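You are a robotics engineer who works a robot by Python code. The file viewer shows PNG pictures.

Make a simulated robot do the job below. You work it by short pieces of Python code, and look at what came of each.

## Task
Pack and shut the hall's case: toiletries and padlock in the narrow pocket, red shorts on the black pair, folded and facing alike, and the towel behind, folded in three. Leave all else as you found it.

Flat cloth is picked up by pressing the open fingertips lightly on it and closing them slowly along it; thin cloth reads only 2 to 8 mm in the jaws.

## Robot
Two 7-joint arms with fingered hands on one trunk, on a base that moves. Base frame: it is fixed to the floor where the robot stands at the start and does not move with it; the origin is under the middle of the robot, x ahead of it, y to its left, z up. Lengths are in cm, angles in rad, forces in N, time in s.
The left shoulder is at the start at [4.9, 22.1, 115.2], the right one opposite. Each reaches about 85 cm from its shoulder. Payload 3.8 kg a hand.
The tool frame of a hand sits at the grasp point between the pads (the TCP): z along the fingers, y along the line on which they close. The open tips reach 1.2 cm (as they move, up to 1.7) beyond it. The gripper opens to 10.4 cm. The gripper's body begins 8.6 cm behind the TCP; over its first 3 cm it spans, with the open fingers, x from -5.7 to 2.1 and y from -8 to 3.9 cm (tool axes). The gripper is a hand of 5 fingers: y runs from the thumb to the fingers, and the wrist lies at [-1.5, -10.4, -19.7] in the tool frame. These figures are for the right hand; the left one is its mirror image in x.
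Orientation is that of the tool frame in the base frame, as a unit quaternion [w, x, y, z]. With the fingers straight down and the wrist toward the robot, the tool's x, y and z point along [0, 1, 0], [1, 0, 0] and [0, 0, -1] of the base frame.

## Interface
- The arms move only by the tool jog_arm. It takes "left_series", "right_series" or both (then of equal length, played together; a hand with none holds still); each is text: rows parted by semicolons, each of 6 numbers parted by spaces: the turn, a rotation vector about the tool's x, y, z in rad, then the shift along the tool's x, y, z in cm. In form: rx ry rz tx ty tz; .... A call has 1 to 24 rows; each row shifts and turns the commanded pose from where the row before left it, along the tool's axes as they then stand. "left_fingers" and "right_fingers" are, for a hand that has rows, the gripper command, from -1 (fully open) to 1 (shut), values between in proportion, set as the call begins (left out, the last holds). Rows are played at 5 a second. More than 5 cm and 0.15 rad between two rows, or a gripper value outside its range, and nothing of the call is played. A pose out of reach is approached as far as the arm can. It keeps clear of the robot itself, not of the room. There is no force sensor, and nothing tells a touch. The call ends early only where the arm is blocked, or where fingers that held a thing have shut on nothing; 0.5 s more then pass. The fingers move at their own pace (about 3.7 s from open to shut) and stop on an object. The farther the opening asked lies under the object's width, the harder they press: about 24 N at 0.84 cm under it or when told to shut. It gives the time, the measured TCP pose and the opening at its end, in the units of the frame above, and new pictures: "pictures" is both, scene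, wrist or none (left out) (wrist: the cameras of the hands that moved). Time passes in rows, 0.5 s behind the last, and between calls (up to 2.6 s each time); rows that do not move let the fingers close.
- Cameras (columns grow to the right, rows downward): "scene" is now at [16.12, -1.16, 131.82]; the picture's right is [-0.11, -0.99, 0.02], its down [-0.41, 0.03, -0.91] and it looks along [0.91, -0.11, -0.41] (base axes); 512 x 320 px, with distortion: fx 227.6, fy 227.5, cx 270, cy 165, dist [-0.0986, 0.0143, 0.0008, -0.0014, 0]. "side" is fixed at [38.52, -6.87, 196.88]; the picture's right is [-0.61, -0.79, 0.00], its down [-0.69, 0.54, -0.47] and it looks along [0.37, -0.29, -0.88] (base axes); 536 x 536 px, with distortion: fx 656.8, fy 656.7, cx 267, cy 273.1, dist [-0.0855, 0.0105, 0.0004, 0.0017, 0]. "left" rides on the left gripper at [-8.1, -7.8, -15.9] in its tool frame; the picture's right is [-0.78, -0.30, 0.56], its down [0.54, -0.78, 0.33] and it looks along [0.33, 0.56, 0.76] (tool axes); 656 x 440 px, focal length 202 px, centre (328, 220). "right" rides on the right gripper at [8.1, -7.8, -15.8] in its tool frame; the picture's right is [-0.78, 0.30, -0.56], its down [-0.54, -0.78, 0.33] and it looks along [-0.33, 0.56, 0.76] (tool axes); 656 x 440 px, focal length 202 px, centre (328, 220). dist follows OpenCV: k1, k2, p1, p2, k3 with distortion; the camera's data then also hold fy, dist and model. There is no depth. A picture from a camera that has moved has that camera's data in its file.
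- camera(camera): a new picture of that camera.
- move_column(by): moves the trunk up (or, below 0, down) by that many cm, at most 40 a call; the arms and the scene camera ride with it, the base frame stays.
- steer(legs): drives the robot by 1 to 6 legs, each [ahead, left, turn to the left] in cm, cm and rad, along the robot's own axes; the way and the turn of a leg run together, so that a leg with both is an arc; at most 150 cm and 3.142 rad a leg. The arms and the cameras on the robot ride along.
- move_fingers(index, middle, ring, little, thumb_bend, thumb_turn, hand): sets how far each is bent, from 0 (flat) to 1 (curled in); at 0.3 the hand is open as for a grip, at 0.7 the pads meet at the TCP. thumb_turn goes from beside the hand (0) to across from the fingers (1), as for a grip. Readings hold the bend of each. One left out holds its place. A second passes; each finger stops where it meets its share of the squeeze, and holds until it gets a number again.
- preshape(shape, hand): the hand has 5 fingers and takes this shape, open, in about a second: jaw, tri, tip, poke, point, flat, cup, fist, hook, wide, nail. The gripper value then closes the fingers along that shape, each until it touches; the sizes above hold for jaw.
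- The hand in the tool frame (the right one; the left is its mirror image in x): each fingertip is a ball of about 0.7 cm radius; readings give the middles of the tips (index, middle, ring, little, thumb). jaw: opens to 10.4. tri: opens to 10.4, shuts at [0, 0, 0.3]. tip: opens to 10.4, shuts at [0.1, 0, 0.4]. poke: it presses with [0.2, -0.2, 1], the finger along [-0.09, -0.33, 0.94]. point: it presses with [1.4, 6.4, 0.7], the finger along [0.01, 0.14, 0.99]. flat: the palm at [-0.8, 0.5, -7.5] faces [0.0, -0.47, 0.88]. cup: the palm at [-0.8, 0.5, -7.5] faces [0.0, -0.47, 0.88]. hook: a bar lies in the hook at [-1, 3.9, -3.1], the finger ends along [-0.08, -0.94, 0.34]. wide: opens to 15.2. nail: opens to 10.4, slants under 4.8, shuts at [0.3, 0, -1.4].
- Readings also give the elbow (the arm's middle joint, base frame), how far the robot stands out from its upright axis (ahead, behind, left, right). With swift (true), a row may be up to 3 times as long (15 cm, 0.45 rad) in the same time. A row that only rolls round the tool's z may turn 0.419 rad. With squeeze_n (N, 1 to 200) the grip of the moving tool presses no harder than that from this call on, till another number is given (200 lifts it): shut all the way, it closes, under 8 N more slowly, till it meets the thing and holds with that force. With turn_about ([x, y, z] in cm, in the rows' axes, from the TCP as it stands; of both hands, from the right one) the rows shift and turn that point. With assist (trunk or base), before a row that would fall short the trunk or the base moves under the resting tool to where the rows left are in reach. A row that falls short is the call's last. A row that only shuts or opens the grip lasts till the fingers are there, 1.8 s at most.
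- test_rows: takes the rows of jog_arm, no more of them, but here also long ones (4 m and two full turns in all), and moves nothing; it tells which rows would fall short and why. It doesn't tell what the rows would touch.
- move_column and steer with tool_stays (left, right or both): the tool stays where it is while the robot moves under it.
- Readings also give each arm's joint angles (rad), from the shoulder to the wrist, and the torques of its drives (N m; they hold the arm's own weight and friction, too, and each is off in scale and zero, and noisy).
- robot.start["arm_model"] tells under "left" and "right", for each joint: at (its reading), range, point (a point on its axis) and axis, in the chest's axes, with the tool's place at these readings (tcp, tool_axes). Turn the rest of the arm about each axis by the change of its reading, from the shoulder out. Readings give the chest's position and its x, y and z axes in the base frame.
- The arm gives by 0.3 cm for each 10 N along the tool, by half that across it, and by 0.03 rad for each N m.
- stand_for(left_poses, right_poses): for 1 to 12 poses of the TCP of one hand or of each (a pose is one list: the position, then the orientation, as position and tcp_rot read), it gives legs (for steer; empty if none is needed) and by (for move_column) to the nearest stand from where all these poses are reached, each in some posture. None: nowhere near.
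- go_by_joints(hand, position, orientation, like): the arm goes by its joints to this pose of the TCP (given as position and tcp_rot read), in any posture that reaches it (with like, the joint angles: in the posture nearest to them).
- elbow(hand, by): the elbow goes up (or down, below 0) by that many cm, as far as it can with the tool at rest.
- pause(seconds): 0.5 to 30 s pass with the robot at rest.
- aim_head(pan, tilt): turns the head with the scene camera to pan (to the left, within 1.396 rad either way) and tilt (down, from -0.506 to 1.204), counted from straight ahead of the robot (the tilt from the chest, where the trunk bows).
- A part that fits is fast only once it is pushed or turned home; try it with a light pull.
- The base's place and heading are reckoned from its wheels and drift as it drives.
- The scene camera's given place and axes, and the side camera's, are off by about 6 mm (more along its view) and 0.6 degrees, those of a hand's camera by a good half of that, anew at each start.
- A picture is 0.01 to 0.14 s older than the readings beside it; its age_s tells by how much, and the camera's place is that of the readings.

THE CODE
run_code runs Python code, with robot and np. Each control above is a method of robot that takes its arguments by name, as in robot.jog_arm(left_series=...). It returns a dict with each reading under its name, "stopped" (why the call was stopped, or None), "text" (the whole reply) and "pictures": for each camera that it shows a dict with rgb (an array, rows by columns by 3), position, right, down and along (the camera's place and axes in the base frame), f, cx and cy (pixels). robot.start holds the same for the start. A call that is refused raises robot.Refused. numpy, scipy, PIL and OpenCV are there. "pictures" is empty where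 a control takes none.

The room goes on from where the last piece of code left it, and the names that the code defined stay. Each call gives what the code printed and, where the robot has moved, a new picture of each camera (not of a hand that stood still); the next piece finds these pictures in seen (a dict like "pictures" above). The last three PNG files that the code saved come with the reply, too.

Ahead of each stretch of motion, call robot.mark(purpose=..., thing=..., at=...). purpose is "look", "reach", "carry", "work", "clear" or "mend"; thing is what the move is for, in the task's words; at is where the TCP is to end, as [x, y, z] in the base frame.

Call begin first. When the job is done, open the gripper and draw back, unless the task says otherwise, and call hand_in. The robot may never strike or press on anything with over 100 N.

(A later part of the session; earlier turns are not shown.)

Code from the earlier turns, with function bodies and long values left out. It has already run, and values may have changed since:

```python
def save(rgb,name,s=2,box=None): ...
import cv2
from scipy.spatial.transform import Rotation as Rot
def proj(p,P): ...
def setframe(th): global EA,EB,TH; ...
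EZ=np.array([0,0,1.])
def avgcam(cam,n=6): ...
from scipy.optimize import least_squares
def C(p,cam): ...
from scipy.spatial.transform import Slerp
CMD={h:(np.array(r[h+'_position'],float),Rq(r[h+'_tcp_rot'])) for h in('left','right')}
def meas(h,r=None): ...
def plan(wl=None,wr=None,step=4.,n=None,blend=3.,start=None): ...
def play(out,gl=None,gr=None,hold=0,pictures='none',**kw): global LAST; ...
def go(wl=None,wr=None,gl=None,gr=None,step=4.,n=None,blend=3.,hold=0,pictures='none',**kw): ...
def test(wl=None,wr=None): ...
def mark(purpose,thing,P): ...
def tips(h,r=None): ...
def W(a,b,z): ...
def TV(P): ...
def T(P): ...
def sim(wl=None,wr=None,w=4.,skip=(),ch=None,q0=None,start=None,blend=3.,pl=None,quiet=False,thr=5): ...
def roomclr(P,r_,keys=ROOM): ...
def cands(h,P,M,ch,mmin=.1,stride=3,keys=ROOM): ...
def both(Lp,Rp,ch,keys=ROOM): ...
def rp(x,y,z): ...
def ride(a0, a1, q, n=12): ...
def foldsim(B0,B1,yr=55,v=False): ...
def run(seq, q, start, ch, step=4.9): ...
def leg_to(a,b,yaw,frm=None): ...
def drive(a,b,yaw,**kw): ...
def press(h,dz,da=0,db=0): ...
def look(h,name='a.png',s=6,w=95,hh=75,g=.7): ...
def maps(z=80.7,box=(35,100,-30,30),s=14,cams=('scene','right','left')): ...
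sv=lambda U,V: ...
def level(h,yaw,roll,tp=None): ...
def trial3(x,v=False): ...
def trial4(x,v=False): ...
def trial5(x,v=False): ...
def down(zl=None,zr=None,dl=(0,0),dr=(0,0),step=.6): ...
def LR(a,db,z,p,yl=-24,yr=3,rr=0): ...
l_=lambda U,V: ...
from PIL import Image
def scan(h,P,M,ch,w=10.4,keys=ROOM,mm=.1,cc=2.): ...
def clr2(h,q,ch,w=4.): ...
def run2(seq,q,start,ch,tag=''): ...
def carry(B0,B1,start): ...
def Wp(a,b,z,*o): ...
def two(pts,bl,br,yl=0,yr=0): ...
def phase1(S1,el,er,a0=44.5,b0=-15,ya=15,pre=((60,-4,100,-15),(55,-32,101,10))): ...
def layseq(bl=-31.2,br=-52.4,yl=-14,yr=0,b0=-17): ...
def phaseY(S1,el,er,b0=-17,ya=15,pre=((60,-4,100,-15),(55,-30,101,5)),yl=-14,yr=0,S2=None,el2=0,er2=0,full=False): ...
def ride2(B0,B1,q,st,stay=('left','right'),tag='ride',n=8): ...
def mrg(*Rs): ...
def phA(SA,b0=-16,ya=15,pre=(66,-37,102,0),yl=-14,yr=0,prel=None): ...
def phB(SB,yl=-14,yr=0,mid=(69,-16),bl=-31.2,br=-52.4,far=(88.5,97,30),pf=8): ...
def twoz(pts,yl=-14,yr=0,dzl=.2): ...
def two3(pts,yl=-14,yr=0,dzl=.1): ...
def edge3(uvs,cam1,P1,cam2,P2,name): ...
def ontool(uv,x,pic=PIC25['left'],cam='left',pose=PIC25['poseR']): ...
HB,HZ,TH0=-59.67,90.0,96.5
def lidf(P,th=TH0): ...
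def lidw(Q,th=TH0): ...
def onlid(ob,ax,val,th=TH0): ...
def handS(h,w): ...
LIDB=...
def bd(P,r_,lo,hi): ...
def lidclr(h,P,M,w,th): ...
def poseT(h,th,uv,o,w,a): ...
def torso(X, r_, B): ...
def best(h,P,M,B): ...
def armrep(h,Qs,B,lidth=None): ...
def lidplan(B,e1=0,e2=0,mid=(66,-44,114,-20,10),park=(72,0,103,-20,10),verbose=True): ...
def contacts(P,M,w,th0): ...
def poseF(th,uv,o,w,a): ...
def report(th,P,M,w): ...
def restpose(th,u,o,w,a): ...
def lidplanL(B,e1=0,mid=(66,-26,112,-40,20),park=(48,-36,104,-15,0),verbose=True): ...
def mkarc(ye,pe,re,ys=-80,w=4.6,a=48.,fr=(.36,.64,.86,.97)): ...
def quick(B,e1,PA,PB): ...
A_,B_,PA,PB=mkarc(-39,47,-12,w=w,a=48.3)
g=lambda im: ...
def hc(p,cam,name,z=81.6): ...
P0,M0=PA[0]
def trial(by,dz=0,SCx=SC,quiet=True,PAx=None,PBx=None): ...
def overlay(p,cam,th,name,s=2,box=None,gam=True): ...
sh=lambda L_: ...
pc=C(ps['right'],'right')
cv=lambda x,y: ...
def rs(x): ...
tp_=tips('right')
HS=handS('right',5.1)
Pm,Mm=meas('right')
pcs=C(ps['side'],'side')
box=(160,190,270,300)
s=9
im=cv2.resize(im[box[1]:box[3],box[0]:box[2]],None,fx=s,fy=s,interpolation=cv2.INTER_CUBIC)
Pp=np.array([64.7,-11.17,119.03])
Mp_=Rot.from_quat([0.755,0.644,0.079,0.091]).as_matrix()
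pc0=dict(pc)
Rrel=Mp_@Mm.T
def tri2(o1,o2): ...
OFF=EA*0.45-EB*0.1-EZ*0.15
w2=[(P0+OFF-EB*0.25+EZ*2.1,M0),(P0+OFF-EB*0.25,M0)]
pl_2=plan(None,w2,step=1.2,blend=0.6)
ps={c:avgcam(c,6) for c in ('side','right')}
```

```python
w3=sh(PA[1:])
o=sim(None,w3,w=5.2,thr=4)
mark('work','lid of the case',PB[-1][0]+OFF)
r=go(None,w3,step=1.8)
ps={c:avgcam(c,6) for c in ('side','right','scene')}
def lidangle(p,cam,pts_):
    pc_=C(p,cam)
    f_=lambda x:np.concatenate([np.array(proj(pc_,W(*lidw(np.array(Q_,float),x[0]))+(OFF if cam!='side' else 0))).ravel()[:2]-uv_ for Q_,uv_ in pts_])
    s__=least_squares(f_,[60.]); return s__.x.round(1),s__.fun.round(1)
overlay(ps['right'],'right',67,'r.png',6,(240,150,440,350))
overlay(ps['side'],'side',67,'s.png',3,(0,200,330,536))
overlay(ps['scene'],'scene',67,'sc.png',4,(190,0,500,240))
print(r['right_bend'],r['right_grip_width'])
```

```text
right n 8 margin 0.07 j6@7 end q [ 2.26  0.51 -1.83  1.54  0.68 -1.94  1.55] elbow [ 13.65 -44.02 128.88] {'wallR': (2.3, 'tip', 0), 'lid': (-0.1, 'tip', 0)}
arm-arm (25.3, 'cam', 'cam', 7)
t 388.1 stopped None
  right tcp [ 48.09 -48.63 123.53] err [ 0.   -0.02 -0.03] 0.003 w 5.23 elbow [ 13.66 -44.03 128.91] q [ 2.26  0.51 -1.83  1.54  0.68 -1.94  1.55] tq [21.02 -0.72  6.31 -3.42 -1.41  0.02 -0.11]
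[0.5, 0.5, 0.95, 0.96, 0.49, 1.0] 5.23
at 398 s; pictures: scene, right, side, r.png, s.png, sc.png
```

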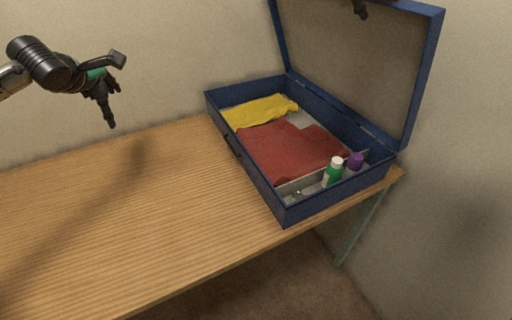

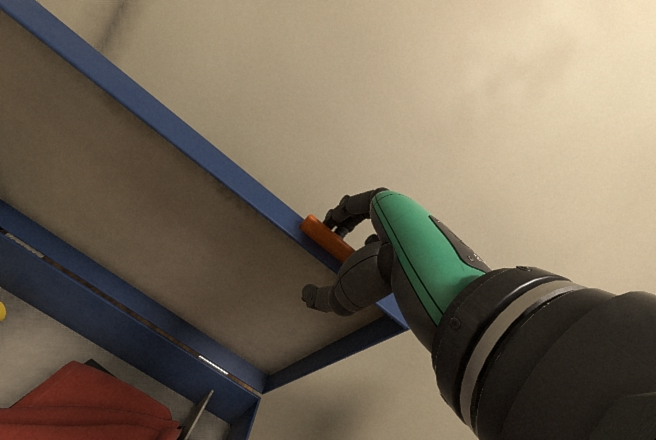

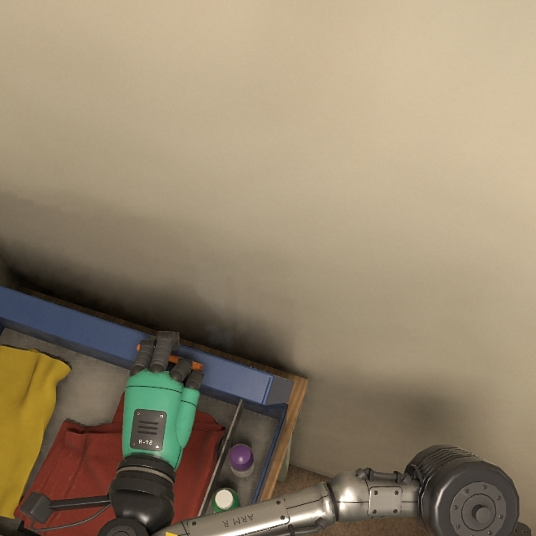

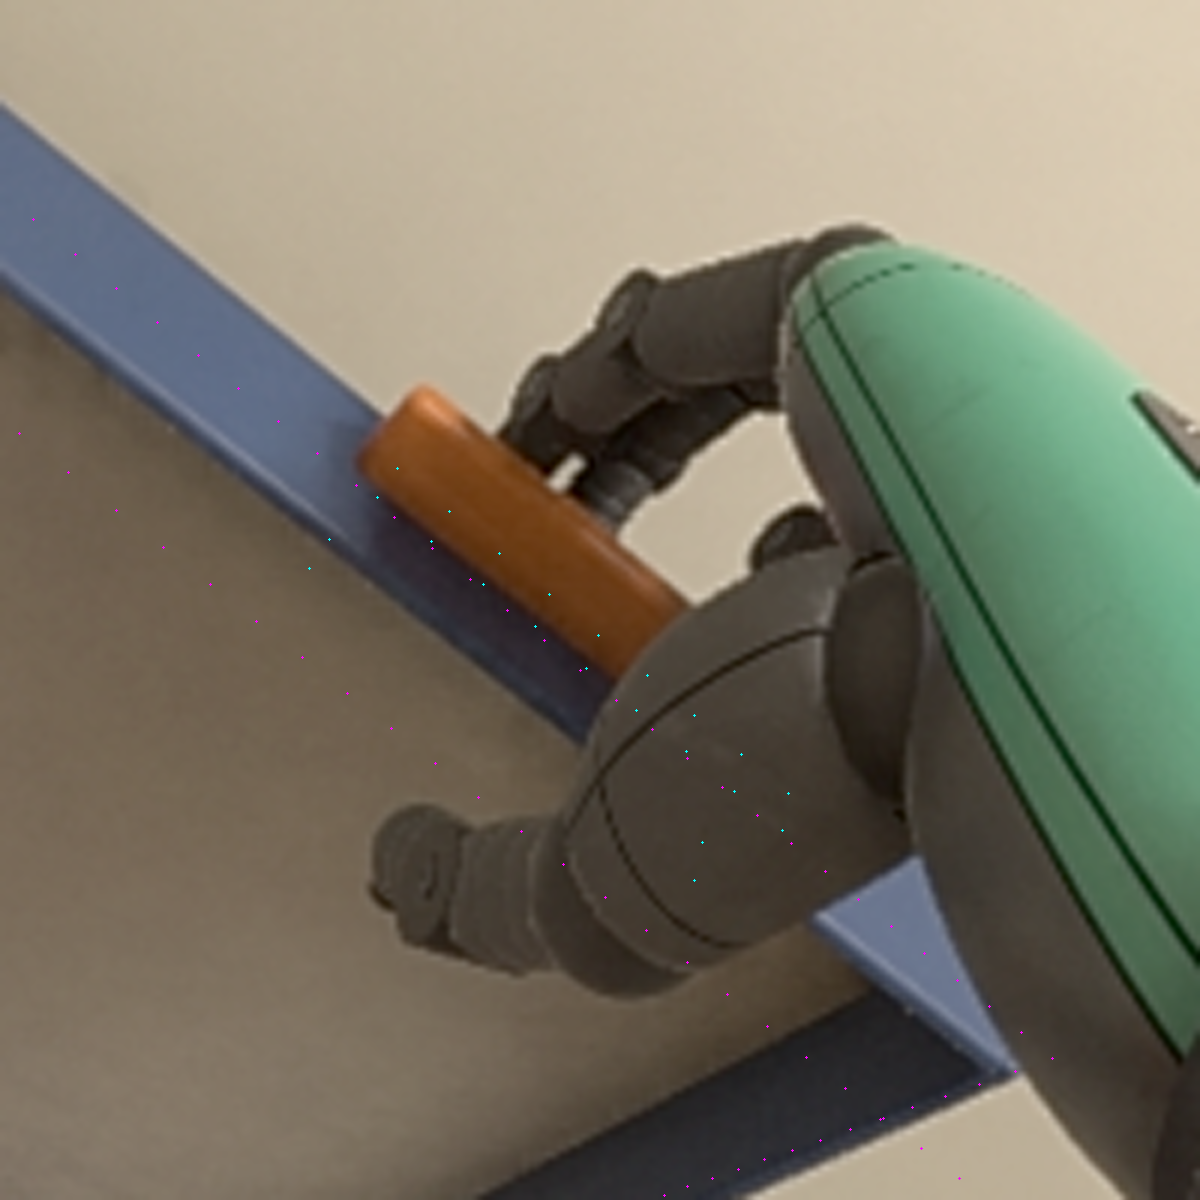

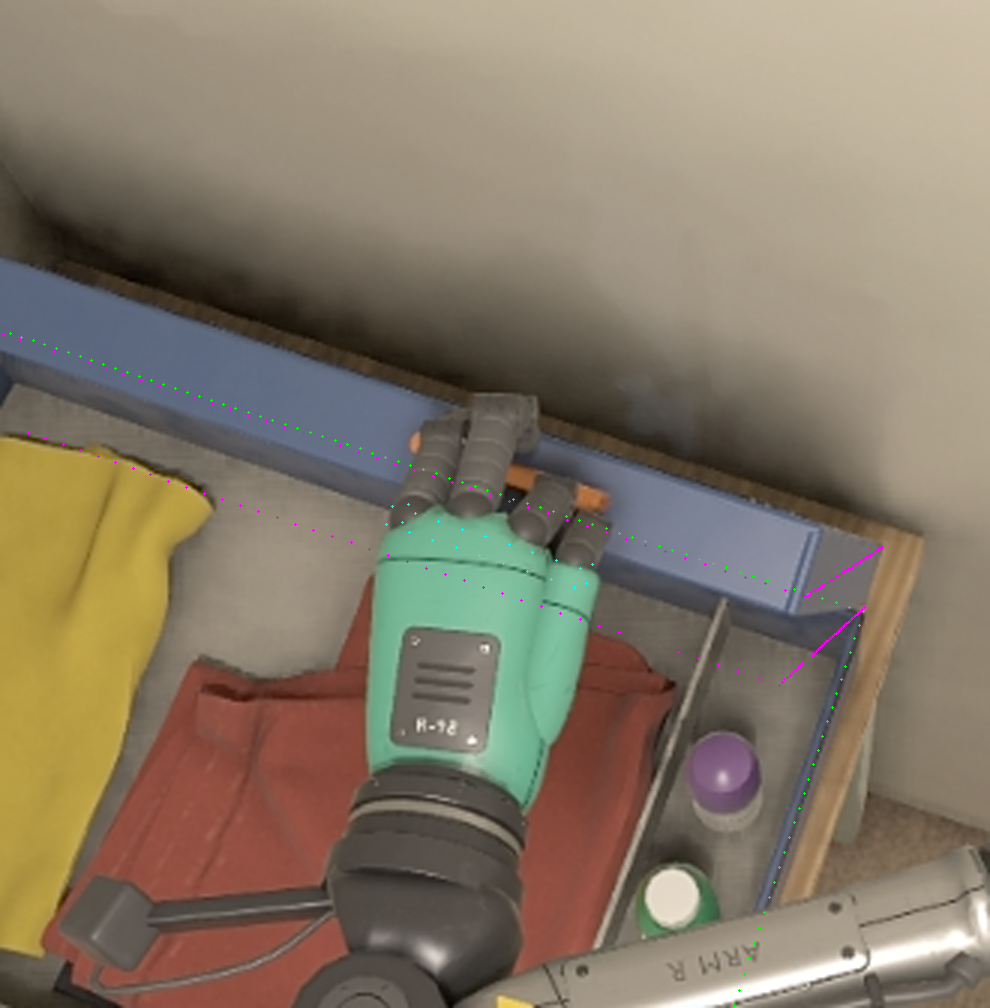

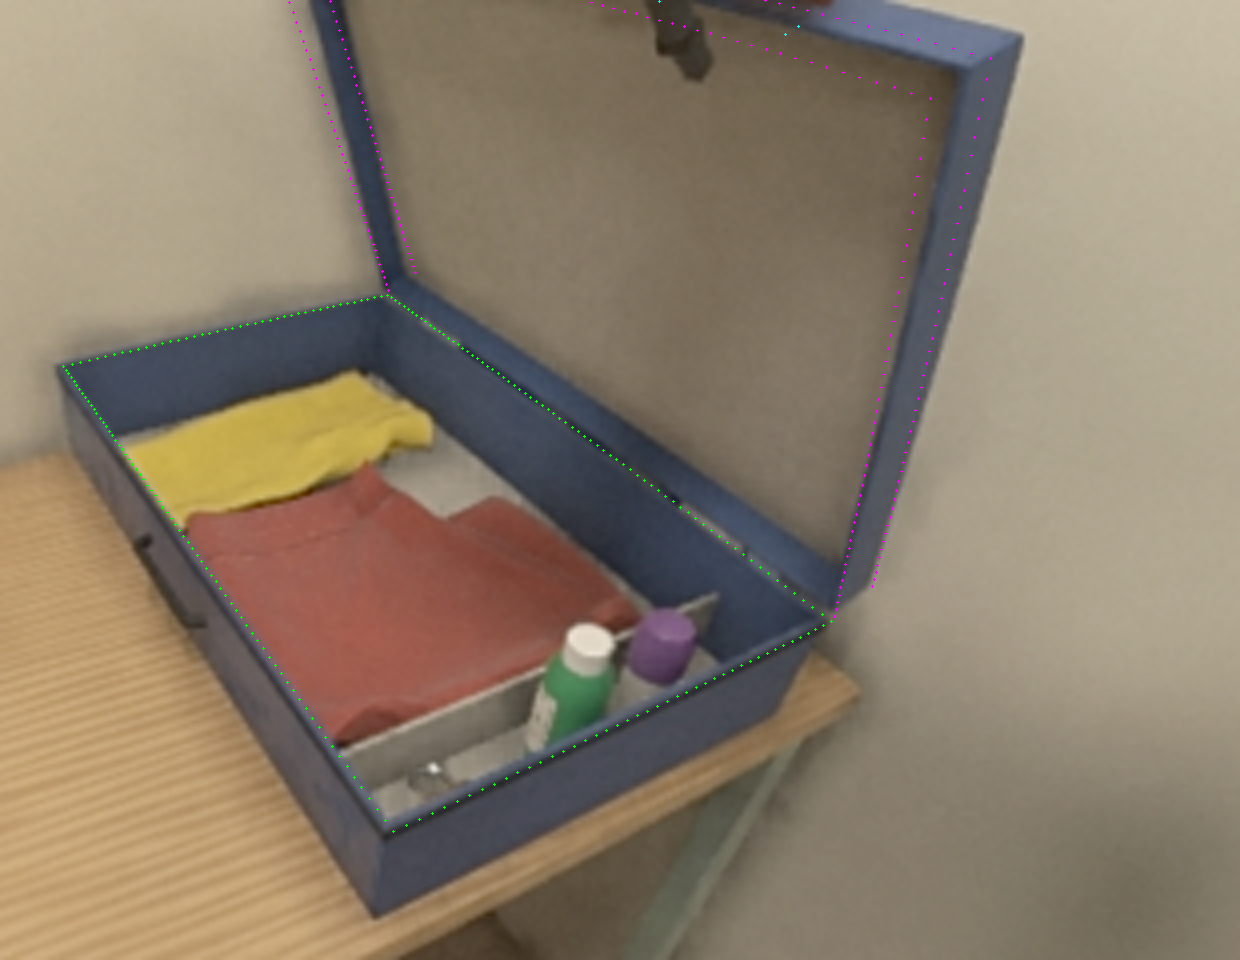

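```python
names_,Sx,Sr=handS('right',5.2)
def boxd(Q_,lo_,hi_):
    d_=np.maximum(np.maximum(np.array(lo_)-Q_,Q_-np.array(hi_)),0); return np.linalg.norm(d_,axis=1)
def lidq(X_,th):
    X_=np.atleast_2d(X_); t_=np.radians(th); db=X_[:,1]-HB; dz=X_[:,2]-HZ
    return np.c_[X_[:,0],db*np.cos(t_)+dz*np.sin(t_),-db*np.sin(t_)+dz*np.cos(t_)]
def hs(P,M): 
    X_=(P-OFF)+Sx@M.T; return np.array([T(x) for x in X_])
def clr_l(X_,th):
    Q_=lidq(X_,th); D_=np.array([boxd(Q_,*LIDB[k])-Sr for k in LIDB]); k,i=np.unravel_index(D_.argmin(),D_.shape)
    return D_.min(),list(LIDB)[k],names_[i],Q_[i].round(1)
def lidsim(poses,th0,fall=False,every=1):
    th=th0; prev=poses[0]; out_=[]
    for n_,(P,M) in enumerate(poses):
        sl=Slerp([0,1],Rot.from_matrix([prev[1],M])); note_=''
        for t_ in np.linspace(0,1,11)[1:]:
            X_=hs(prev[0]+(P-prev[0])*t_,sl(t_).as_matrix()); th1=th
            while clr_l(X_,th)[0]<-0.02 and th>th1-3 and th>-0.8: th-=0.05
            if clr_l(X_,th)[0]<-0.02:
                th=th1
                while clr_l(X_,th)[0]<-0.02 and th<th1+3: th+=0.05
                if clr_l(X_,th)[0]<-0.02: note_='JAM'; th=th1
            if th1-th>1.0: note_+=' jump'
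            if fall:
                while th>-0.8 and clr_l(X_,th-0.05)[0]>-0.02: th-=0.05
        prev=(P,M); c_=clr_l(X_,th); Q_=lidq(X_,th)
        cs_=boxd(X_,(35.4,-59.6,80.2),(93.15,-24.3,89.5))-Sr
        if n_%every==0 or note_ or n_==len(poses)-1: print(n_,'th %.1f'%th,'%.2f'%c_[0],c_[1],c_[2],'idx',Q_[0][1:].round(1),'mid',Q_[9][1:].round(1),'thumb',Q_[18][1:].round(1),'case %.1f'%cs_.min(),note_)
print(lidq(T(tips('right')[0]-OFF),72),clr_l(hs(*CMD['right']),71.7))
pc=C(ps['right'],'right')
print(lidangle(ps['right'],'right',[((51.5,37.35,2.15),cv(420,382)),((51.5,35.4,1.4),cv(357,461)),((35.4,35.4,0),cv(1020,1072))]))
print(lidangle(ps['side'],'side',[((35.4,35.4,0),(797/3,200+615/3)),((35.4,35.4,3.5),(820/3,200+528/3))]))
uh=lambda th:EB*np.cos(np.radians(th))+EZ*np.sin(np.radians(th))
vh=lambda th:-EB*np.sin(np.radians(th))+EZ*np.cos(np.radians(th))
Pn,Mn=CMD['right']
PBs=sh(PB)
w4=[(Pn+vh(72)*1.7,Mn),(Pn+vh(72)*1.6-uh(72)*1.5,Mn),(PBs[0][0]-uh(55)*0.6,PBs[0][1]),(PBs[1][0]-uh(40)*0.3,PBs[1][1])]+PBs[2:]
pl_4=plan(None,w4,step=2.0,blend=0.6)
print(len(pl_4['right']))
print('friction'); lidsim([CMD['right']]+pl_4['right'],71.7)
print('falls'); lidsim([CMD['right']]+pl_4['right'],71.7,fall=True)
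```

```text
[[49.21 36.33  2.67]] (np.float64(0.020595639417802514), 'tab', 'i0h', array([49.1, 37.2,  2.9]))
(array([71.7]), array([ 1.6, -2.1, -1.1,  0.1,  0.5,  0.9]))
(array([71.3]), array([0.4, 0.5, 1.7, 0.1]))
28
friction
0 th 71.7 0.02 tab i0h idx [36.5  2.9] mid [36.5  3.3] thumb [33.9 -3. ] case 31.0 
1 th 71.7 0.40 panel i0 idx [36.5  3.6] mid [36.5  4. ] thumb [33.9 -2.2] case 31.3 
2 th 71.7 0.64 panel i0 idx [36.4  4.4] mid [36.3  4.8] thumb [33.8 -1.4] case 31.4 
3 th 71.7 0.27 tab ring idx [35.4  4.5] mid [35.4  4.9] thumb [32.8 -1.3] case 30.5 
4 th 70.6 -0.00 panel i0 idx [34.9  4.2] mid [34.8  4.6] thumb [32.4 -1.6] case 29.8 
5 th 69.0 -0.67 panel i0 idx [34.8  3.5] mid [34.7  4. ] thumb [32.4 -2.3] case 29.2 JAM
6 th 69.0 -0.75 tab i1 idx [34.9  1.7] mid [34.8  2.2] thumb [32.3 -4. ] case 28.5 JAM
7 th 71.8 0.79 front m0 idx [34.8 -2.1] mid [34.8 -1.5] thumb [32.  -7.5] case 27.8 JAM
8 th 71.8 2.75 front m0 idx [34.8 -4.1] mid [34.7 -3.4] thumb [31.8 -9.4] case 27.1 
9 th 71.8 4.66 front m0h idx [34.3 -6.1] mid [34.2 -5.3] thumb [ 31.3 -11.2] case 26.0 
10 th 71.8 6.55 front m1 idx [33.6 -8. ] mid [33.5 -7.2] thumb [ 30.5 -13. ] case 24.7 
11 th 71.8 8.46 front m1 idx [33.  -9.9] mid [32.9 -9.1] thumb [ 29.8 -14.8] case 23.4 
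12 th 71.8 10.40 front m1 idx [ 32.3 -11.9] mid [ 32.2 -11. ] thumb [ 29.  -16.6] case 22.2 
13 th 71.8 12.34 front m1 idx [ 31.6 -13.8] mid [ 31.5 -12.8] thumb [ 28.2 -18.4] case 20.9 
14 th 71.8 14.18 front m1 idx [ 30.5 -15.5] mid [ 30.4 -14.5] thumb [ 27.1 -20. ] case 19.3 
15 th 71.8 16.04 front m1h idx [ 29.4 -17.2] mid [ 29.3 -16.2] thumb [ 25.9 -21.5] case 17.7 
16 th 71.8 17.90 front m1h idx [ 28.3 -18.9] mid [ 28.2 -17.8] thumb [ 24.8 -23.1] case 16.1 
17 th 71.8 19.76 front m2 idx [ 27.2 -20.6] mid [ 27.1 -19.5] thumb [ 23.7 -24.7] case 14.5 
18 th 71.8 21.52 front m2 idx [ 26.  -22.1] mid [ 25.8 -21. ] thumb [ 22.4 -26.2] case 12.8 
19 th 71.8 23.11 front lit idx [ 24.5 -23.5] mid [ 24.4 -22.4] thumb [ 20.9 -27.5] case 11.0 
20 th 71.8 24.65 front lit idx [ 23.1 -24.9] mid [ 22.9 -23.7] thumb [ 19.4 -28.8] case 9.2 
21 th 71.8 26.19 front lit idx [ 21.7 -26.2] mid [ 21.5 -25. ] thumb [ 17.9 -30. ] case 7.5 
22 th 71.8 27.56 front lit idx [ 20.4 -27.3] mid [ 20.2 -26.1] thumb [ 16.6 -31.1] case 5.9 
23 th 71.8 28.47 near lit idx [ 19.1 -28.2] mid [ 19. -27.] thumb [ 15.4 -31.9] case 4.4 
24 th 71.8 29.17 near lit idx [ 18. -29.] mid [ 17.9 -27.8] thumb [ 14.3 -32.7] case 3.1 
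25 th 71.8 29.78 near lit idx [ 17.1 -29.6] mid [ 17.  -28.4] thumb [ 13.3 -33.3] case 2.1 
26 th 71.8 30.31 near lit idx [ 16.4 -30.2] mid [ 16.2 -29. ] thumb [ 12.6 -33.9] case 1.3 
27 th 71.8 30.73 near lit idx [ 15.8 -30.6] mid [ 15.6 -29.4] thumb [ 12.  -34.3] case 0.8 
28 th 71.8 31.04 near lit idx [ 15.3 -30.9] mid [ 15.2 -29.7] thumb [ 11.6 -34.6] case 0.6 
falls
0 th 67.1 -0.01 front t01 idx [36.1  5.8] mid [36.1  6.2] thumb [34.  -0.2] case 31.0 
1 th 68.2 -0.02 front t01 idx [36.2  5.9] mid [36.1  6.2] thumb [34.  -0.1] case 31.3 
2 th 69.3 -0.01 front t01 idx [36.2  6. ] mid [36.1  6.4] thumb [33.8  0. ] case 31.4 
3 th 68.0 -0.01 front t10 idx [35.   6.8] mid [35.   7.2] thumb [32.8  0.8] case 30.5 
4 th 66.4 0.00 front t11 idx [34.5  6.7] mid [34.4  7.2] thumb [32.4  0.7] case 29.8 
5 th 63.8 -0.01 front t11 idx [34.3  6.6] mid [34.2  7.1] thumb [32.4  0.6] case 29.2 
6 th 61.0 -0.01 front t11 idx [34.3  6.5] mid [34.1  7. ] thumb [32.6  0.5] case 28.5 
7 th 58.0 0.01 front t11 idx [34.3  6.3] mid [34.1  6.9] thumb [32.8  0.4] case 27.8 
8 th 55.2 -0.01 front t02 idx [34.5  6. ] mid [34.3  6.6] thumb [33.2  0.1] case 27.1 
9 th 52.1 0.00 front t02 idx [34.3  5.9] mid [34.   6.5] thumb [33.2  0. ] case 26.0 
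10 th 48.8 -0.02 front t02 idx [34.1  5.8] mid [33.7  6.5] thumb [33.2 -0. ] case 24.7 
11 th 45.7 -0.01 front t02 idx [34.   5.6] mid [33.5  6.3] thumb [33.2 -0.2] case 23.4 
12 th 42.6 -0.02 front t02 idx [34.   5.4] mid [33.5  6.1] thumb [33.4 -0.3] case 22.2 
13 th 39.5 -0.02 front t02 idx [34.   5.2] mid [33.4  6. ] thumb [33.7 -0.4] case 20.9 
14 th 36.3 -0.01 front t02 idx [33.8  5.1] mid [33.2  5.8] thumb [33.6 -0.5] case 19.3 
15 th 33.1 -0.01 front t02 idx [33.7  5. ] mid [33.   5.7] thumb [33.7 -0.6] case 17.7 
16 th 29.9 -0.01 front t02 idx [33.7  4.8] mid [32.9  5.6] thumb [33.9 -0.6] case 16.1 
17 th 26.8 -0.01 front t02 idx [33.8  4.7] mid [32.9  5.4] thumb [34.2 -0.7] case 14.5 
18 th 23.6 0.00 front t02 idx [33.8  4.6] mid [32.9  5.3] thumb [34.4 -0.8] case 12.8 
19 th 20.4 0.01 front t02 idx [33.7  4.5] mid [32.7  5.1] thumb [34.5 -0.8] case 11.0 
20 th 17.2 0.01 front t01 idx [33.6  4.4] mid [32.6  5. ] thumb [34.7 -0.8] case 9.2 
21 th 14.1 -0.00 front t01 idx [33.7  4.3] mid [32.7  4.9] thumb [35.  -0.8] case 7.5 
22 th 11.2 -0.01 front t01 idx [33.8  4.4] mid [32.7  4.8] thumb [35.2 -0.8] case 5.9 
23 th 8.7 0.00 front t00 idx [33.8  4.3] mid [32.7  4.7] thumb [35.4 -0.7] case 4.4 
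24 th 6.5 -0.01 front t00 idx [33.8  4.3] mid [32.7  4.7] thumb [35.6 -0.7] case 3.1 
25 th 4.5 -0.01 front t00 idx [33.9  4.4] mid [32.8  4.7] thumb [35.9 -0.5] case 2.1 
26 th 2.2 0.00 tab t10 idx [34.   4.8] mid [32.8  5.1] thumb [36.1  0. ] case 1.3 
27 th 0.9 -0.02 tab t10 idx [34.1  4.9] mid [32.9  5.2] thumb [36.3  0.1] case 0.8 
28 th 0.0 -0.01 tab t02 idx [34.2  4.9] mid [33.   5.2] thumb [36.5  0.2] case 0.6
at 398 s; pictures: none, as the robot has not moved
```

```python
def clr_o(X_,th,ex=('i0','i0h','m0','m0h','t0','t1')):
    Q_=lidq(X_,th); D_=np.array([boxd(Q_,*LIDB[k])-Sr for k in LIDB]).min(0)
    ok=[i for i,n_ in enumerate(names_) if not any(n_.startswith(e_) for e_ in ex)]
    i=ok[int(np.argmin(D_[ok]))]; return round(float(D_[i]),2),names_[i]
def pushang(X_,th0):
    Q0=[0,1,9,10]; th=th0
    f_=lambda th:min((boxd(lidq(X_[Q0],th),*LIDB[k])-Sr[Q0]).min() for k in LIDB)
    th=np.degrees(np.arctan2(X_[0,2]-HZ,X_[0,1]-HB))-12
    while f_(th)>0 and th<100: th+=0.05
    return th
def fr(poses,th0):
    th=th0
    for n_,(P,M) in enumerate(poses):
        X_=hs(P,M); th=min(th,pushang(X_,th)); Q_=lidq(X_,th); c_=clr_l(X_,th)
        cs_=boxd(X_,(35.4,-59.6,80.2),(93.15,-24.3,89.5))-Sr
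        print(n_,'th %.1f'%th,'%.2f'%c_[0],c_[1],c_[2],'idx',Q_[0].round(1),'mid',Q_[9][1:].round(1),'thumb',Q_[18][1:].round(1),clr_o(X_,th),'case %.1f'%cs_.min())
w4=[(Pn+vh(72)*1.6,Mn),(Pn+vh(72)*1.5-uh(72)*1.15,Mn)]+PBs
pl_4=plan(None,w4,step=2.0,blend=0.6)
fr([CMD['right']]+pl_4['right'],71.7)
```

```text
0 th 71.7 0.02 tab i0h idx [49.2 36.5  2.9] mid [36.5  3.3] thumb [33.9 -3. ] (0.22, 'i1') case 31.0
1 th 71.7 0.40 panel i0 idx [49.2 36.5  3.6] mid [36.5  4. ] thumb [33.9 -2.2] (0.83, 'i1') case 31.3
2 th 71.7 0.54 panel i0 idx [49.2 36.3  4.3] mid [36.3  4.7] thumb [33.7 -1.5] (1.11, 'ring') case 31.3
3 th 71.7 0.03 panel i0 idx [49.2 35.5  4.2] mid [35.5  4.6] thumb [32.9 -1.6] (0.52, 'ring') case 30.5
4 th 69.7 -0.00 panel i0 idx [49.5 35.2  4.2] mid [35.2  4.6] thumb [32.8 -1.7] (0.27, 'ring') case 29.9
5 th 67.1 -0.01 panel i0 idx [49.9 35.1  4.2] mid [35.   4.7] thumb [32.9 -1.7] (0.08, 'ring') case 29.4
6 th 64.0 -0.04 tab ring idx [50.4 35.1  4.2] mid [35.   4.7] thumb [33.1 -1.7] (-0.04, 'ring') case 28.8
7 th 60.8 -0.00 panel i0 idx [50.9 35.2  4.2] mid [35.   4.8] thumb [33.4 -1.6] (0.04, 'ring') case 28.1
8 th 57.6 -0.01 panel i0 idx [51.3 35.4  4.2] mid [35.1  4.9] thumb [33.8 -1.6] (0.26, 'ring') case 27.4
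9 th 54.3 -0.04 tab ring idx [51.5 35.1  4.2] mid [34.8  4.9] thumb [33.7 -1.6] (-0.04, 'ring') case 26.2
10 th 51.0 -0.32 tab ring idx [51.6 34.8  4.2] mid [34.4  4.9] thumb [33.6 -1.6] (-0.32, 'ring') case 24.9
11 th 47.7 -0.30 tab ring idx [51.8 34.6  4.2] mid [34.1  4.9] thumb [33.6 -1.5] (-0.3, 'ring') case 23.6
12 th 44.3 -0.08 tab ring idx [51.9 34.5  4.2] mid [34.   4.9] thumb [33.8 -1.5] (-0.08, 'ring') case 22.3
13 th 40.9 -0.00 panel i0 idx [52.  34.4  4.2] mid [33.9  5. ] thumb [33.9 -1.4] (0.2, 'ring') case 20.9
14 th 37.6 -0.01 panel i0 idx [52.1 34.1  4.2] mid [33.5  4.9] thumb [33.8 -1.4] (0.43, 'ring') case 19.3
15 th 34.2 -0.00 panel i0 idx [52.2 33.9  4.2] mid [33.2  4.9] thumb [33.9 -1.4] (0.51, 'ring') case 17.7
16 th 30.9 -0.01 panel i0 idx [52.2 33.9  4.2] mid [33.1  4.9] thumb [34.  -1.3] (0.38, 'ring') case 16.1
17 th 27.5 -0.01 panel i0 idx [52.3 33.9  4.2] mid [33.1  4.9] thumb [34.2 -1.2] (0.39, 'ring') case 14.5
18 th 24.2 -0.01 panel i0 idx [52.4 33.8  4.2] mid [32.9  4.8] thumb [34.4 -1.2] (0.36, 'ring') case 12.8
19 th 20.8 -0.00 panel i0 idx [52.4 33.7  4.2] mid [32.7  4.8] thumb [34.5 -1.1] (0.33, 'ring') case 11.0
20 th 17.4 -0.01 panel i0 idx [52.4 33.7  4.2] mid [32.7  4.8] thumb [34.7 -1.1] (0.38, 'ring') case 9.2
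21 th 14.3 -0.03 panel i0 idx [52.5 33.7  4.2] mid [32.7  4.7] thumb [35. -1.] (0.48, 'ring') case 7.4
22 th 11.4 -0.02 panel i0 idx [52.5 33.8  4.2] mid [32.7  4.7] thumb [35.2 -0.9] (0.59, 'ring') case 5.8
23 th 8.8 -0.02 panel i0 idx [52.5 33.8  4.2] mid [32.7  4.6] thumb [35.4 -0.9] (0.65, 't20') case 4.4
24 th 6.6 -0.01 panel i0 idx [52.5 33.9  4.2] mid [32.7  4.6] thumb [35.6 -0.8] (0.73, 'ring') case 3.1
25 th 4.7 -0.00 panel i0 idx [52.5 33.9  4.2] mid [32.8  4.5] thumb [35.9 -0.7] (0.81, 'ring') case 2.1
26 th 3.3 -0.02 panel i0 idx [52.5 34.1  4.2] mid [32.9  4.5] thumb [36.1 -0.7] (0.87, 'ring') case 1.3
27 th 2.1 -0.00 panel i0 idx [52.5 34.2  4.2] mid [33.   4.5] thumb [36.3 -0.6] (0.95, 'ring') case 0.8
28 th 1.2 -0.02 panel i0 idx [52.5 34.3  4.2] mid [33.1  4.5] thumb [36.5 -0.6] (0.99, 'ring') case 0.6
at 398 s; pictures: none, as the robot has not moved
```

```python
thk=np.array([0,5,12,25,40,55,71.7]); Mk_=[PB[5][1],PB[4][1],PB[3][1],PB[2][1],PB[1][1],PB[0][1],Mn]
slp=Slerp(thk,Rot.from_matrix(Mk_))
def lp_(th,u,v=4.2,a=49.2,M=None):
    M=slp(np.clip(th,0,71.7)).as_matrix() if M is None else M
    X_=W(*lidw(np.array([a,u,v]),th))+OFF
    return (X_-M@Sx[0],M)
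spec=[(69,35.45,49.2),(62,35.45,49.3),(55,35.4,49.5),(48,35.2,49.7),(41,34.9,49.9),(34,34.55,50.1),(27,34.2,50.3),(20,34.0,50.5),(13,34.0,50.6),(7,34.2,50.6),(3,34.5,50.6),(0,34.7,50.6)]
hook=[(Pn+vh(72)*1.65,Mn),(Pn+vh(72)*1.55-uh(72)*1.0,Mn)]
arc=[lp_(th,u,a=a) for th,u,a in spec]
pl_4=plan(None,hook+arc,step=2.2,blend=0.5)
fr([CMD['right']]+pl_4['right'],71.7)
o=sim(pl=pl_4,w=5.2,thr=4)
test(None,hook+arc)
```

```text
0 th 71.7 0.02 tab i0h idx [49.2 36.5  2.9] mid [36.5  3.3] thumb [33.9 -3. ] (0.22, 'i1') case 31.0
1 th 71.7 0.41 panel i0 idx [49.2 36.5  3.7] mid [36.5  4.1] thumb [33.9 -2.2] (0.9, 'i1') case 31.3
2 th 71.7 0.60 panel i0 idx [49.2 36.3  4.5] mid [36.2  4.9] thumb [33.7 -1.4] (1.0, 'ring') case 31.3
3 th 71.3 -0.02 panel i0 idx [49.2 35.5  4.2] mid [35.5  4.6] thumb [32.9 -1.7] (0.55, 'ring') case 30.4
4 th 68.7 -0.00 panel i0 idx [49.2 35.4  4.2] mid [35.4  4.6] thumb [33.1 -1.7] (0.41, 'ring') case 30.0
5 th 65.6 -0.01 panel i0 idx [49.3 35.4  4.2] mid [35.3  4.7] thumb [33.3 -1.7] (0.29, 'ring') case 29.4
6 th 62.1 -0.01 panel i0 idx [49.3 35.4  4.2] mid [35.3  4.8] thumb [33.6 -1.7] (0.32, 'ring') case 28.7
7 th 58.5 -0.01 panel i0 idx [49.4 35.4  4.2] mid [35.1  4.8] thumb [33.8 -1.7] (0.29, 'ring') case 27.7
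8 th 54.9 -0.01 panel i0 idx [49.5 35.4  4.2] mid [35.1  4.8] thumb [34.  -1.7] (0.34, 'ring') case 26.7
9 th 51.3 -0.03 panel i0 idx [49.6 35.2  4.2] mid [34.9  4.9] thumb [34.1 -1.6] (0.2, 'ring') case 25.4
10 th 47.6 -0.01 panel i0 idx [49.7 35.2  4.2] mid [34.8  4.9] thumb [34.3 -1.6] (0.2, 'ring') case 24.1
11 th 44.1 -0.03 panel i0 idx [49.8 35.   4.2] mid [34.5  4.9] thumb [34.3 -1.6] (0.15, 'ring') case 22.5
12 th 40.4 -0.01 panel i0 idx [49.9 34.8  4.2] mid [34.3  4.9] thumb [34.4 -1.5] (0.3, 'ring') case 21.0
13 th 36.7 -0.01 panel i0 idx [50.  34.6  4.2] mid [34.   4.9] thumb [34.4 -1.4] (0.47, 'ring') case 19.2
14 th 33.1 -0.03 panel i0 idx [50.1 34.5  4.2] mid [33.8  4.9] thumb [34.5 -1.4] (0.7, 'ring') case 17.5
15 th 29.5 -0.02 panel i0 idx [50.2 34.3  4.2] mid [33.5  4.9] thumb [34.5 -1.3] (0.78, 'ring') case 15.6
16 th 25.8 -0.01 panel i0 idx [50.3 34.1  4.2] mid [33.3  4.9] thumb [34.6 -1.2] (0.62, 'ring') case 13.7
17 th 22.1 -0.02 panel i0 idx [50.4 34.   4.2] mid [33.1  4.8] thumb [34.7 -1.2] (0.52, 'ring') case 11.8
18 th 18.4 -0.00 panel i0 idx [50.5 34.   4.2] mid [33.   4.8] thumb [34.9 -1.1] (0.54, 'ring') case 9.8
19 th 14.8 -0.00 panel i0 idx [50.6 34.   4.2] mid [32.9  4.7] thumb [35.2 -1. ] (0.59, 'ring') case 7.8
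20 th 11.5 -0.02 panel i0 idx [50.6 34.   4.2] mid [32.9  4.6] thumb [35.4 -0.9] (0.67, 'ring') case 5.9
21 th 8.6 -0.01 panel i0 idx [50.6 34.1  4.2] mid [33.   4.6] thumb [35.8 -0.8] (0.78, 'ring') case 4.3
22 th 6.1 -0.02 panel i0 idx [50.6 34.3  4.2] mid [33.1  4.5] thumb [36.1 -0.8] (0.88, 'ring') case 2.9
23 th 4.0 -0.01 panel i0 idx [50.6 34.4  4.2] mid [33.3  4.5] thumb [36.4 -0.7] (1.01, 'ring') case 1.8
24 th 2.3 -0.02 panel i0 idx [50.6 34.5  4.2] mid [33.4  4.5] thumb [36.7 -0.6] (1.1, 'ring') case 1.1
25 th 1.0 -0.01 panel i0 idx [50.6 34.6  4.2] mid [33.5  4.5] thumb [36.9 -0.6] (1.18, 'ring') case 0.9
26 th 0.0 -0.00 panel i0 idx [50.6 34.7  4.2] mid [33.5  4.5] thumb [37.  -0.5] (1.24, 'ring') case 0.9
right n 26 margin -0.02 j6@23 end q [ 1.75  0.06 -2.13  1.79  0.36 -2.03  2.12] elbow [ 24.22 -34.77 115.24] {'caseL': (0.6, 'tip', 24)}
arm-arm (10.7, 'cam', 'cam', 13)
every row is in reach
right fingertips at the last pose, as now bent (base frame): [[56.4, 7.8, 94.0], [56.0, 6.2, 94.2], [48.7, 6.4, 95.5], [48.0, 5.5, 96.0], [51.6, 7.4, 89.3]]
at 400 s; pictures: scene, side
```

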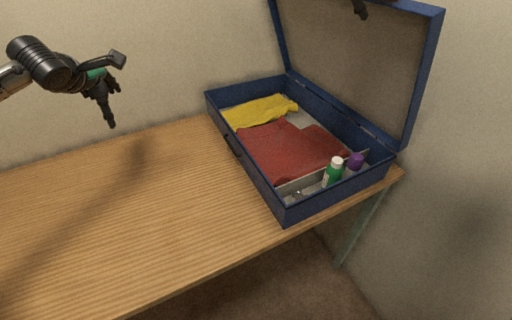

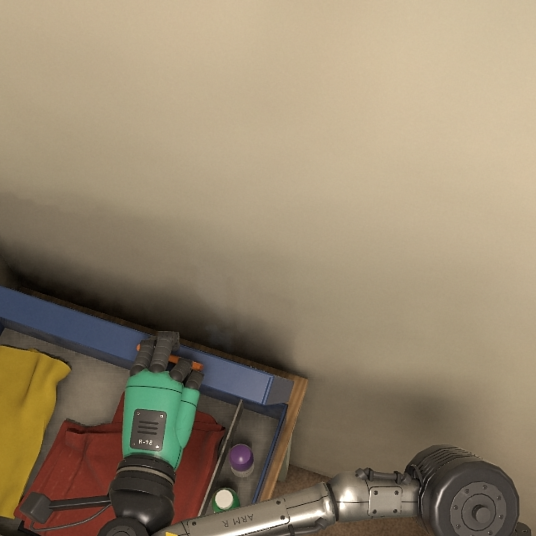

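```python
hk=[(Pn+vh(72)*0.9,Mn),(Pn+vh(72)*1.75-uh(72)*0.1,Mn),(Pn+vh(72)*1.7-uh(72)*0.75,Mn),(Pn+vh(72)*1.45-uh(72)*1.05,Mn)]
ths=np.array([s_[0] for s_ in spec])[::-1]; us=np.array([s_[1] for s_ in spec])[::-1]; as_=np.array([s_[2] for s_ in spec])[::-1]
lpa=lambda th,dv=0,du=0:lp_(th,np.interp(th,ths,us)+du,4.2+dv,np.interp(th,ths,as_))
rowsA=hk+[lpa(t) for t in (70,67.5,64.5,61,57.5,54,50.5,47,43.5,40,37,35,34)]
mark('work','lid of the case',lpa(0)[0])
r=play({'right':rowsA})
ps={c:avgcam(c,6) for c in ('side','right','scene')}
overlay(ps['right'],'right',34,'r.png',6,(240,150,440,350))
overlay(ps['side'],'side',34,'s.png',3,(0,200,330,536))
overlay(ps['scene'],'scene',34,'sc.png',4,(190,0,500,240))
print(r['right_bend'],r['right_grip_width'],r['right_fingertips'])
```

```text
t 405.6 stopped None
  right tcp [ 48.17 -32.06 110.58] err [-0.02 -0.07 -0.08] 0.002 w 5.21 elbow [ 17.38 -39.06 130.21] q [ 2.29  0.29 -2.06  1.96  0.78 -1.9   1.98] tq [19.52  2.4   5.76 -4.21 -1.58 -1.11 -0.13]
[0.5, 0.5, 0.95, 0.96, 0.5, 1.0] 5.21 [[0.77, 3.25, 0.42], [-0.71, 3.35, 0.33], [-2.57, -0.68, -5.58], [-3.55, -0.74, -6.21], [-0.08, -3.41, 0.32]]
at 416 s; pictures: scene, right, side, r.png, s.png, sc.png
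```

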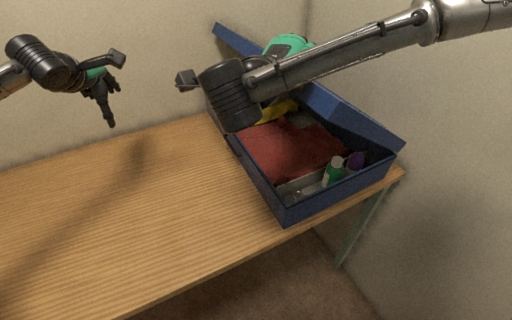

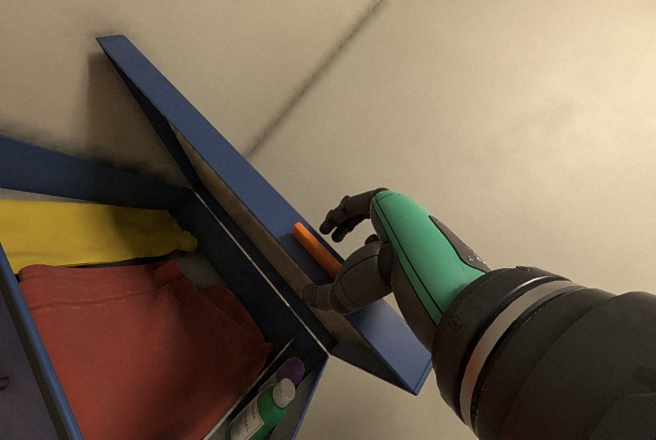

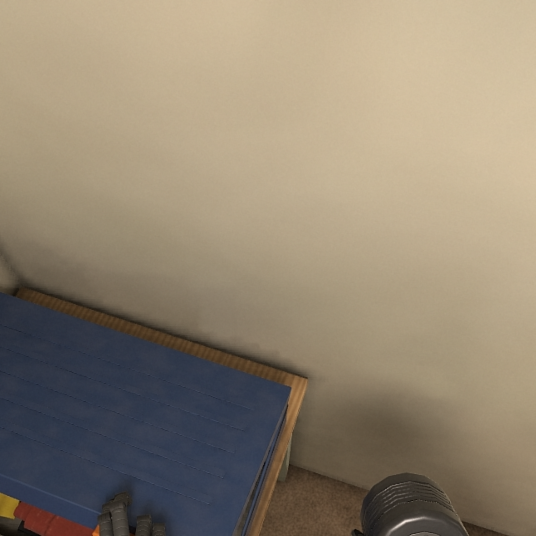

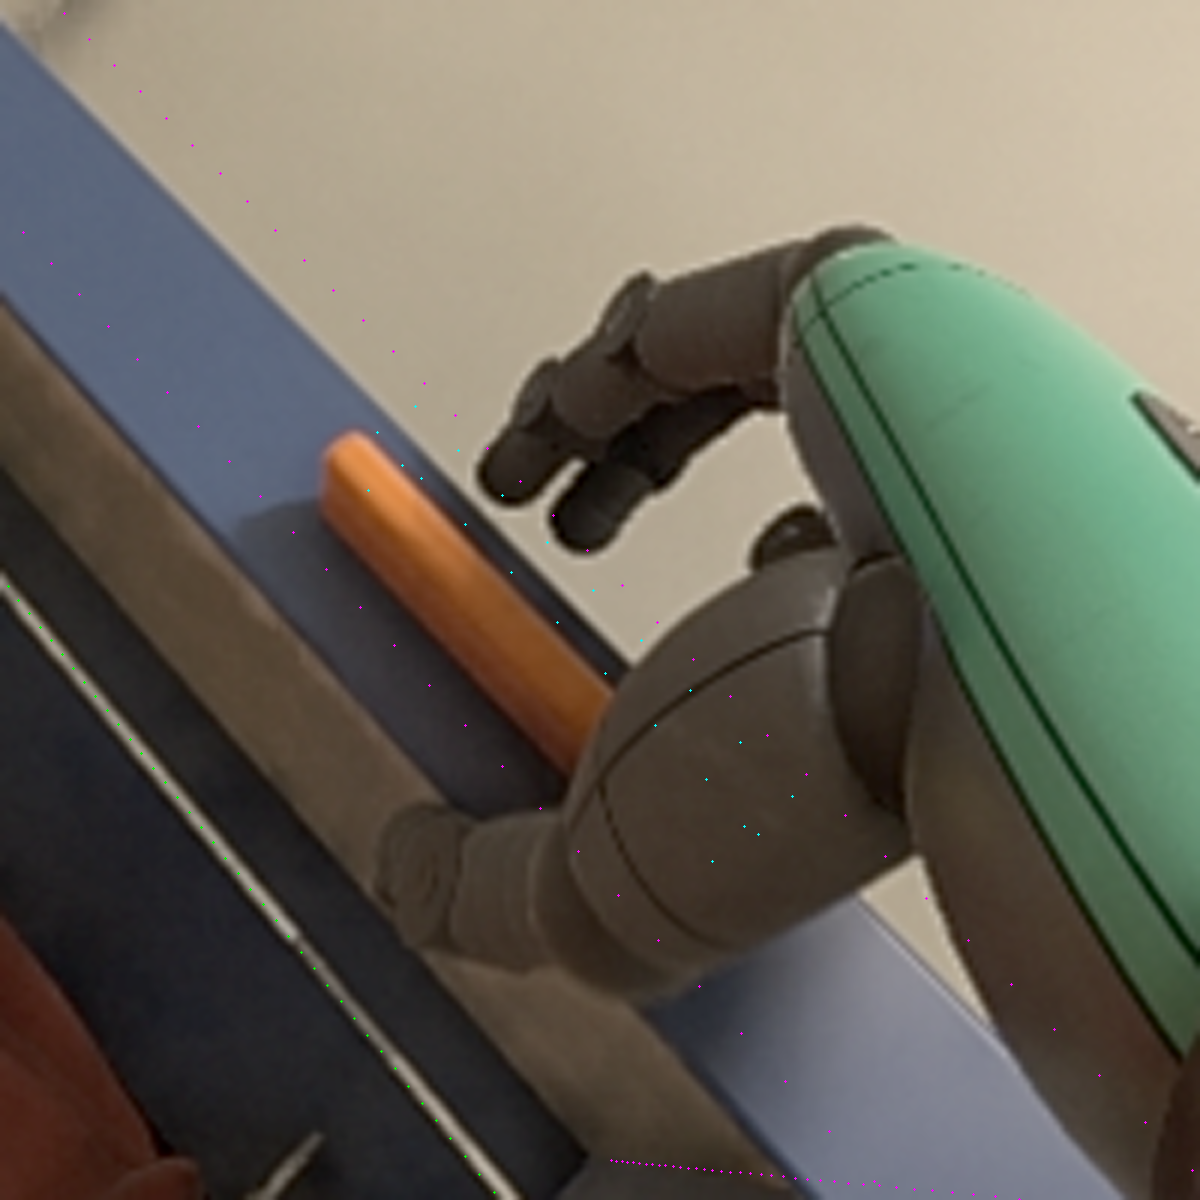

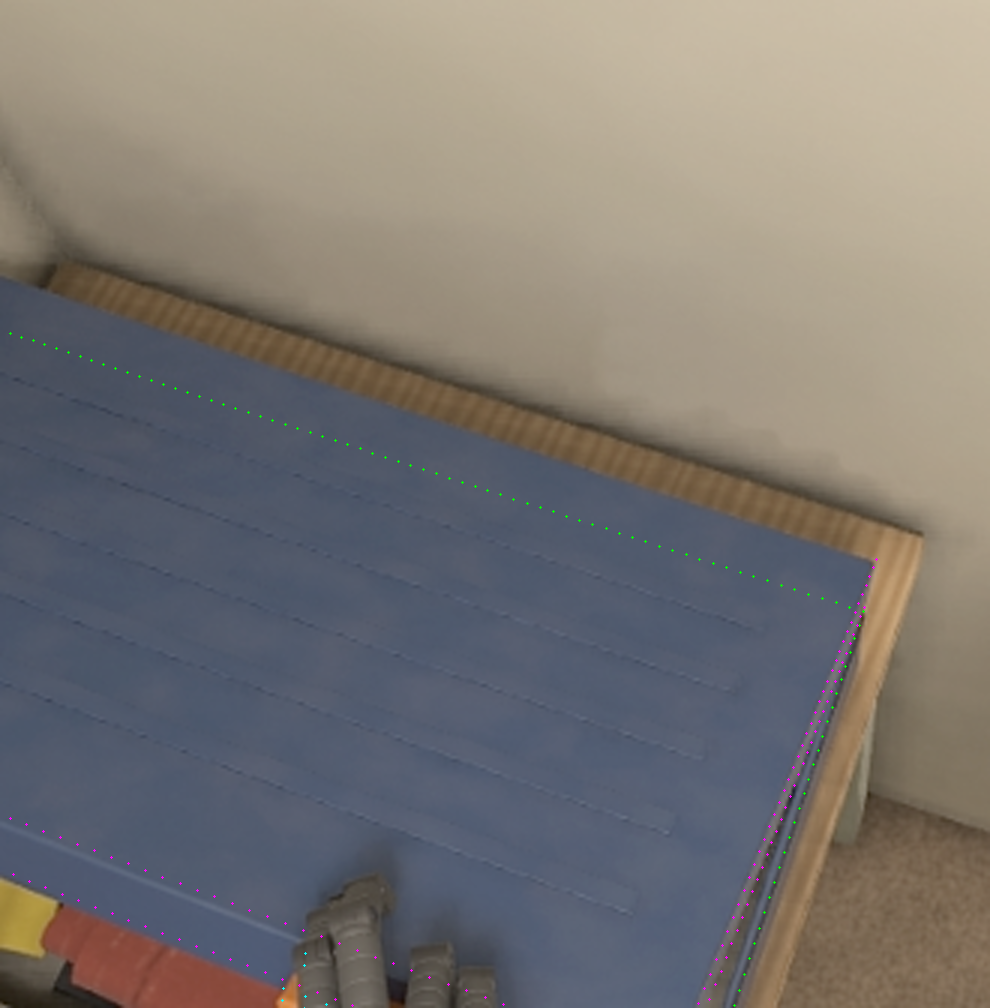

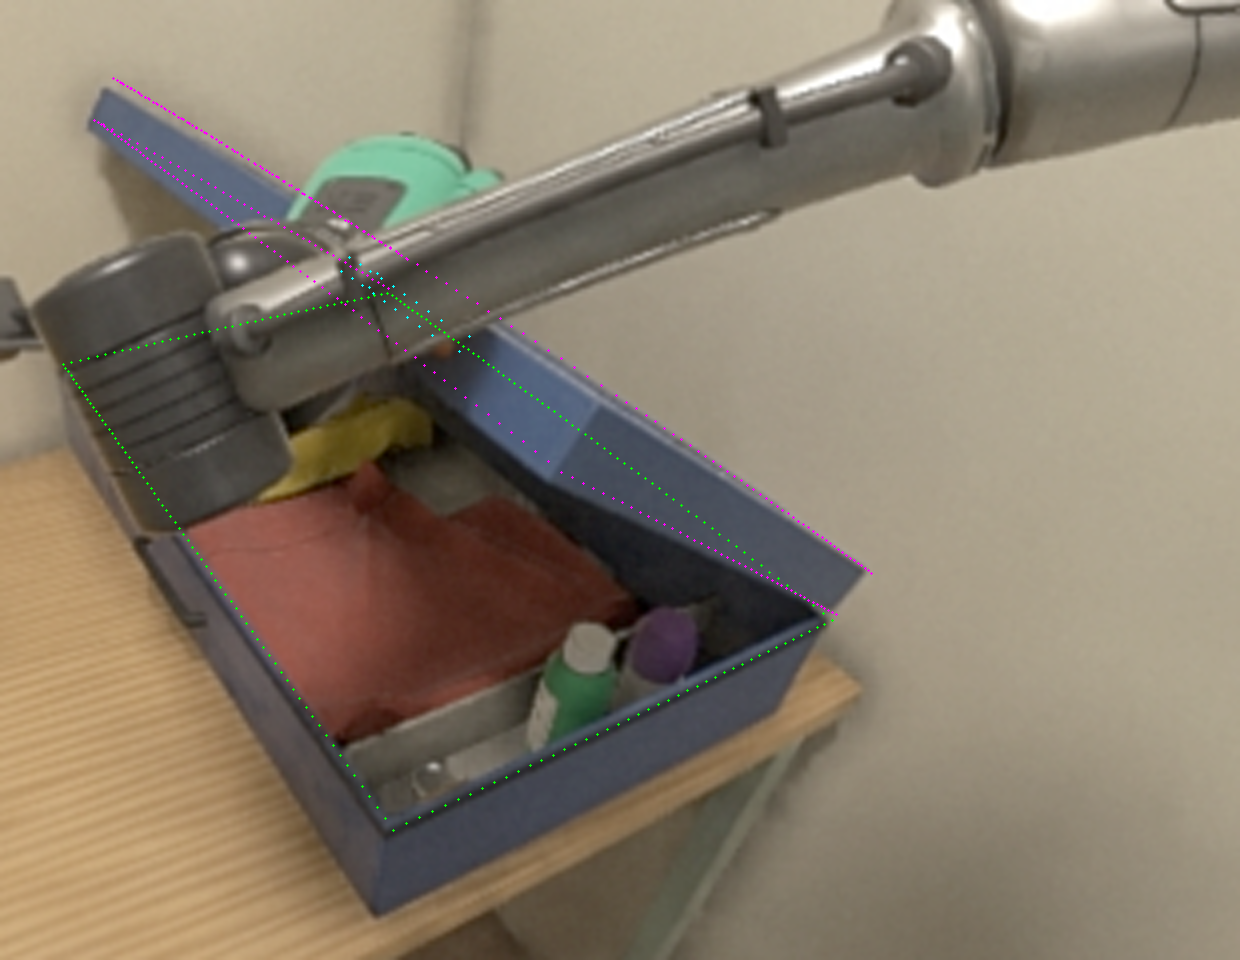

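```python
pc=C(ps['right'],'right')
save(g(ps['right']['rgb']),'r.png',8,(80,20,160,80))
save(g(ps['right']['rgb']),'r2.png',8,(300,320,450,410))
save(g(ps['right']['rgb']),'r3.png',4,(0,180,200,440))
```

```text
at 416 s; pictures: r.png, r2.png, r3.png
```

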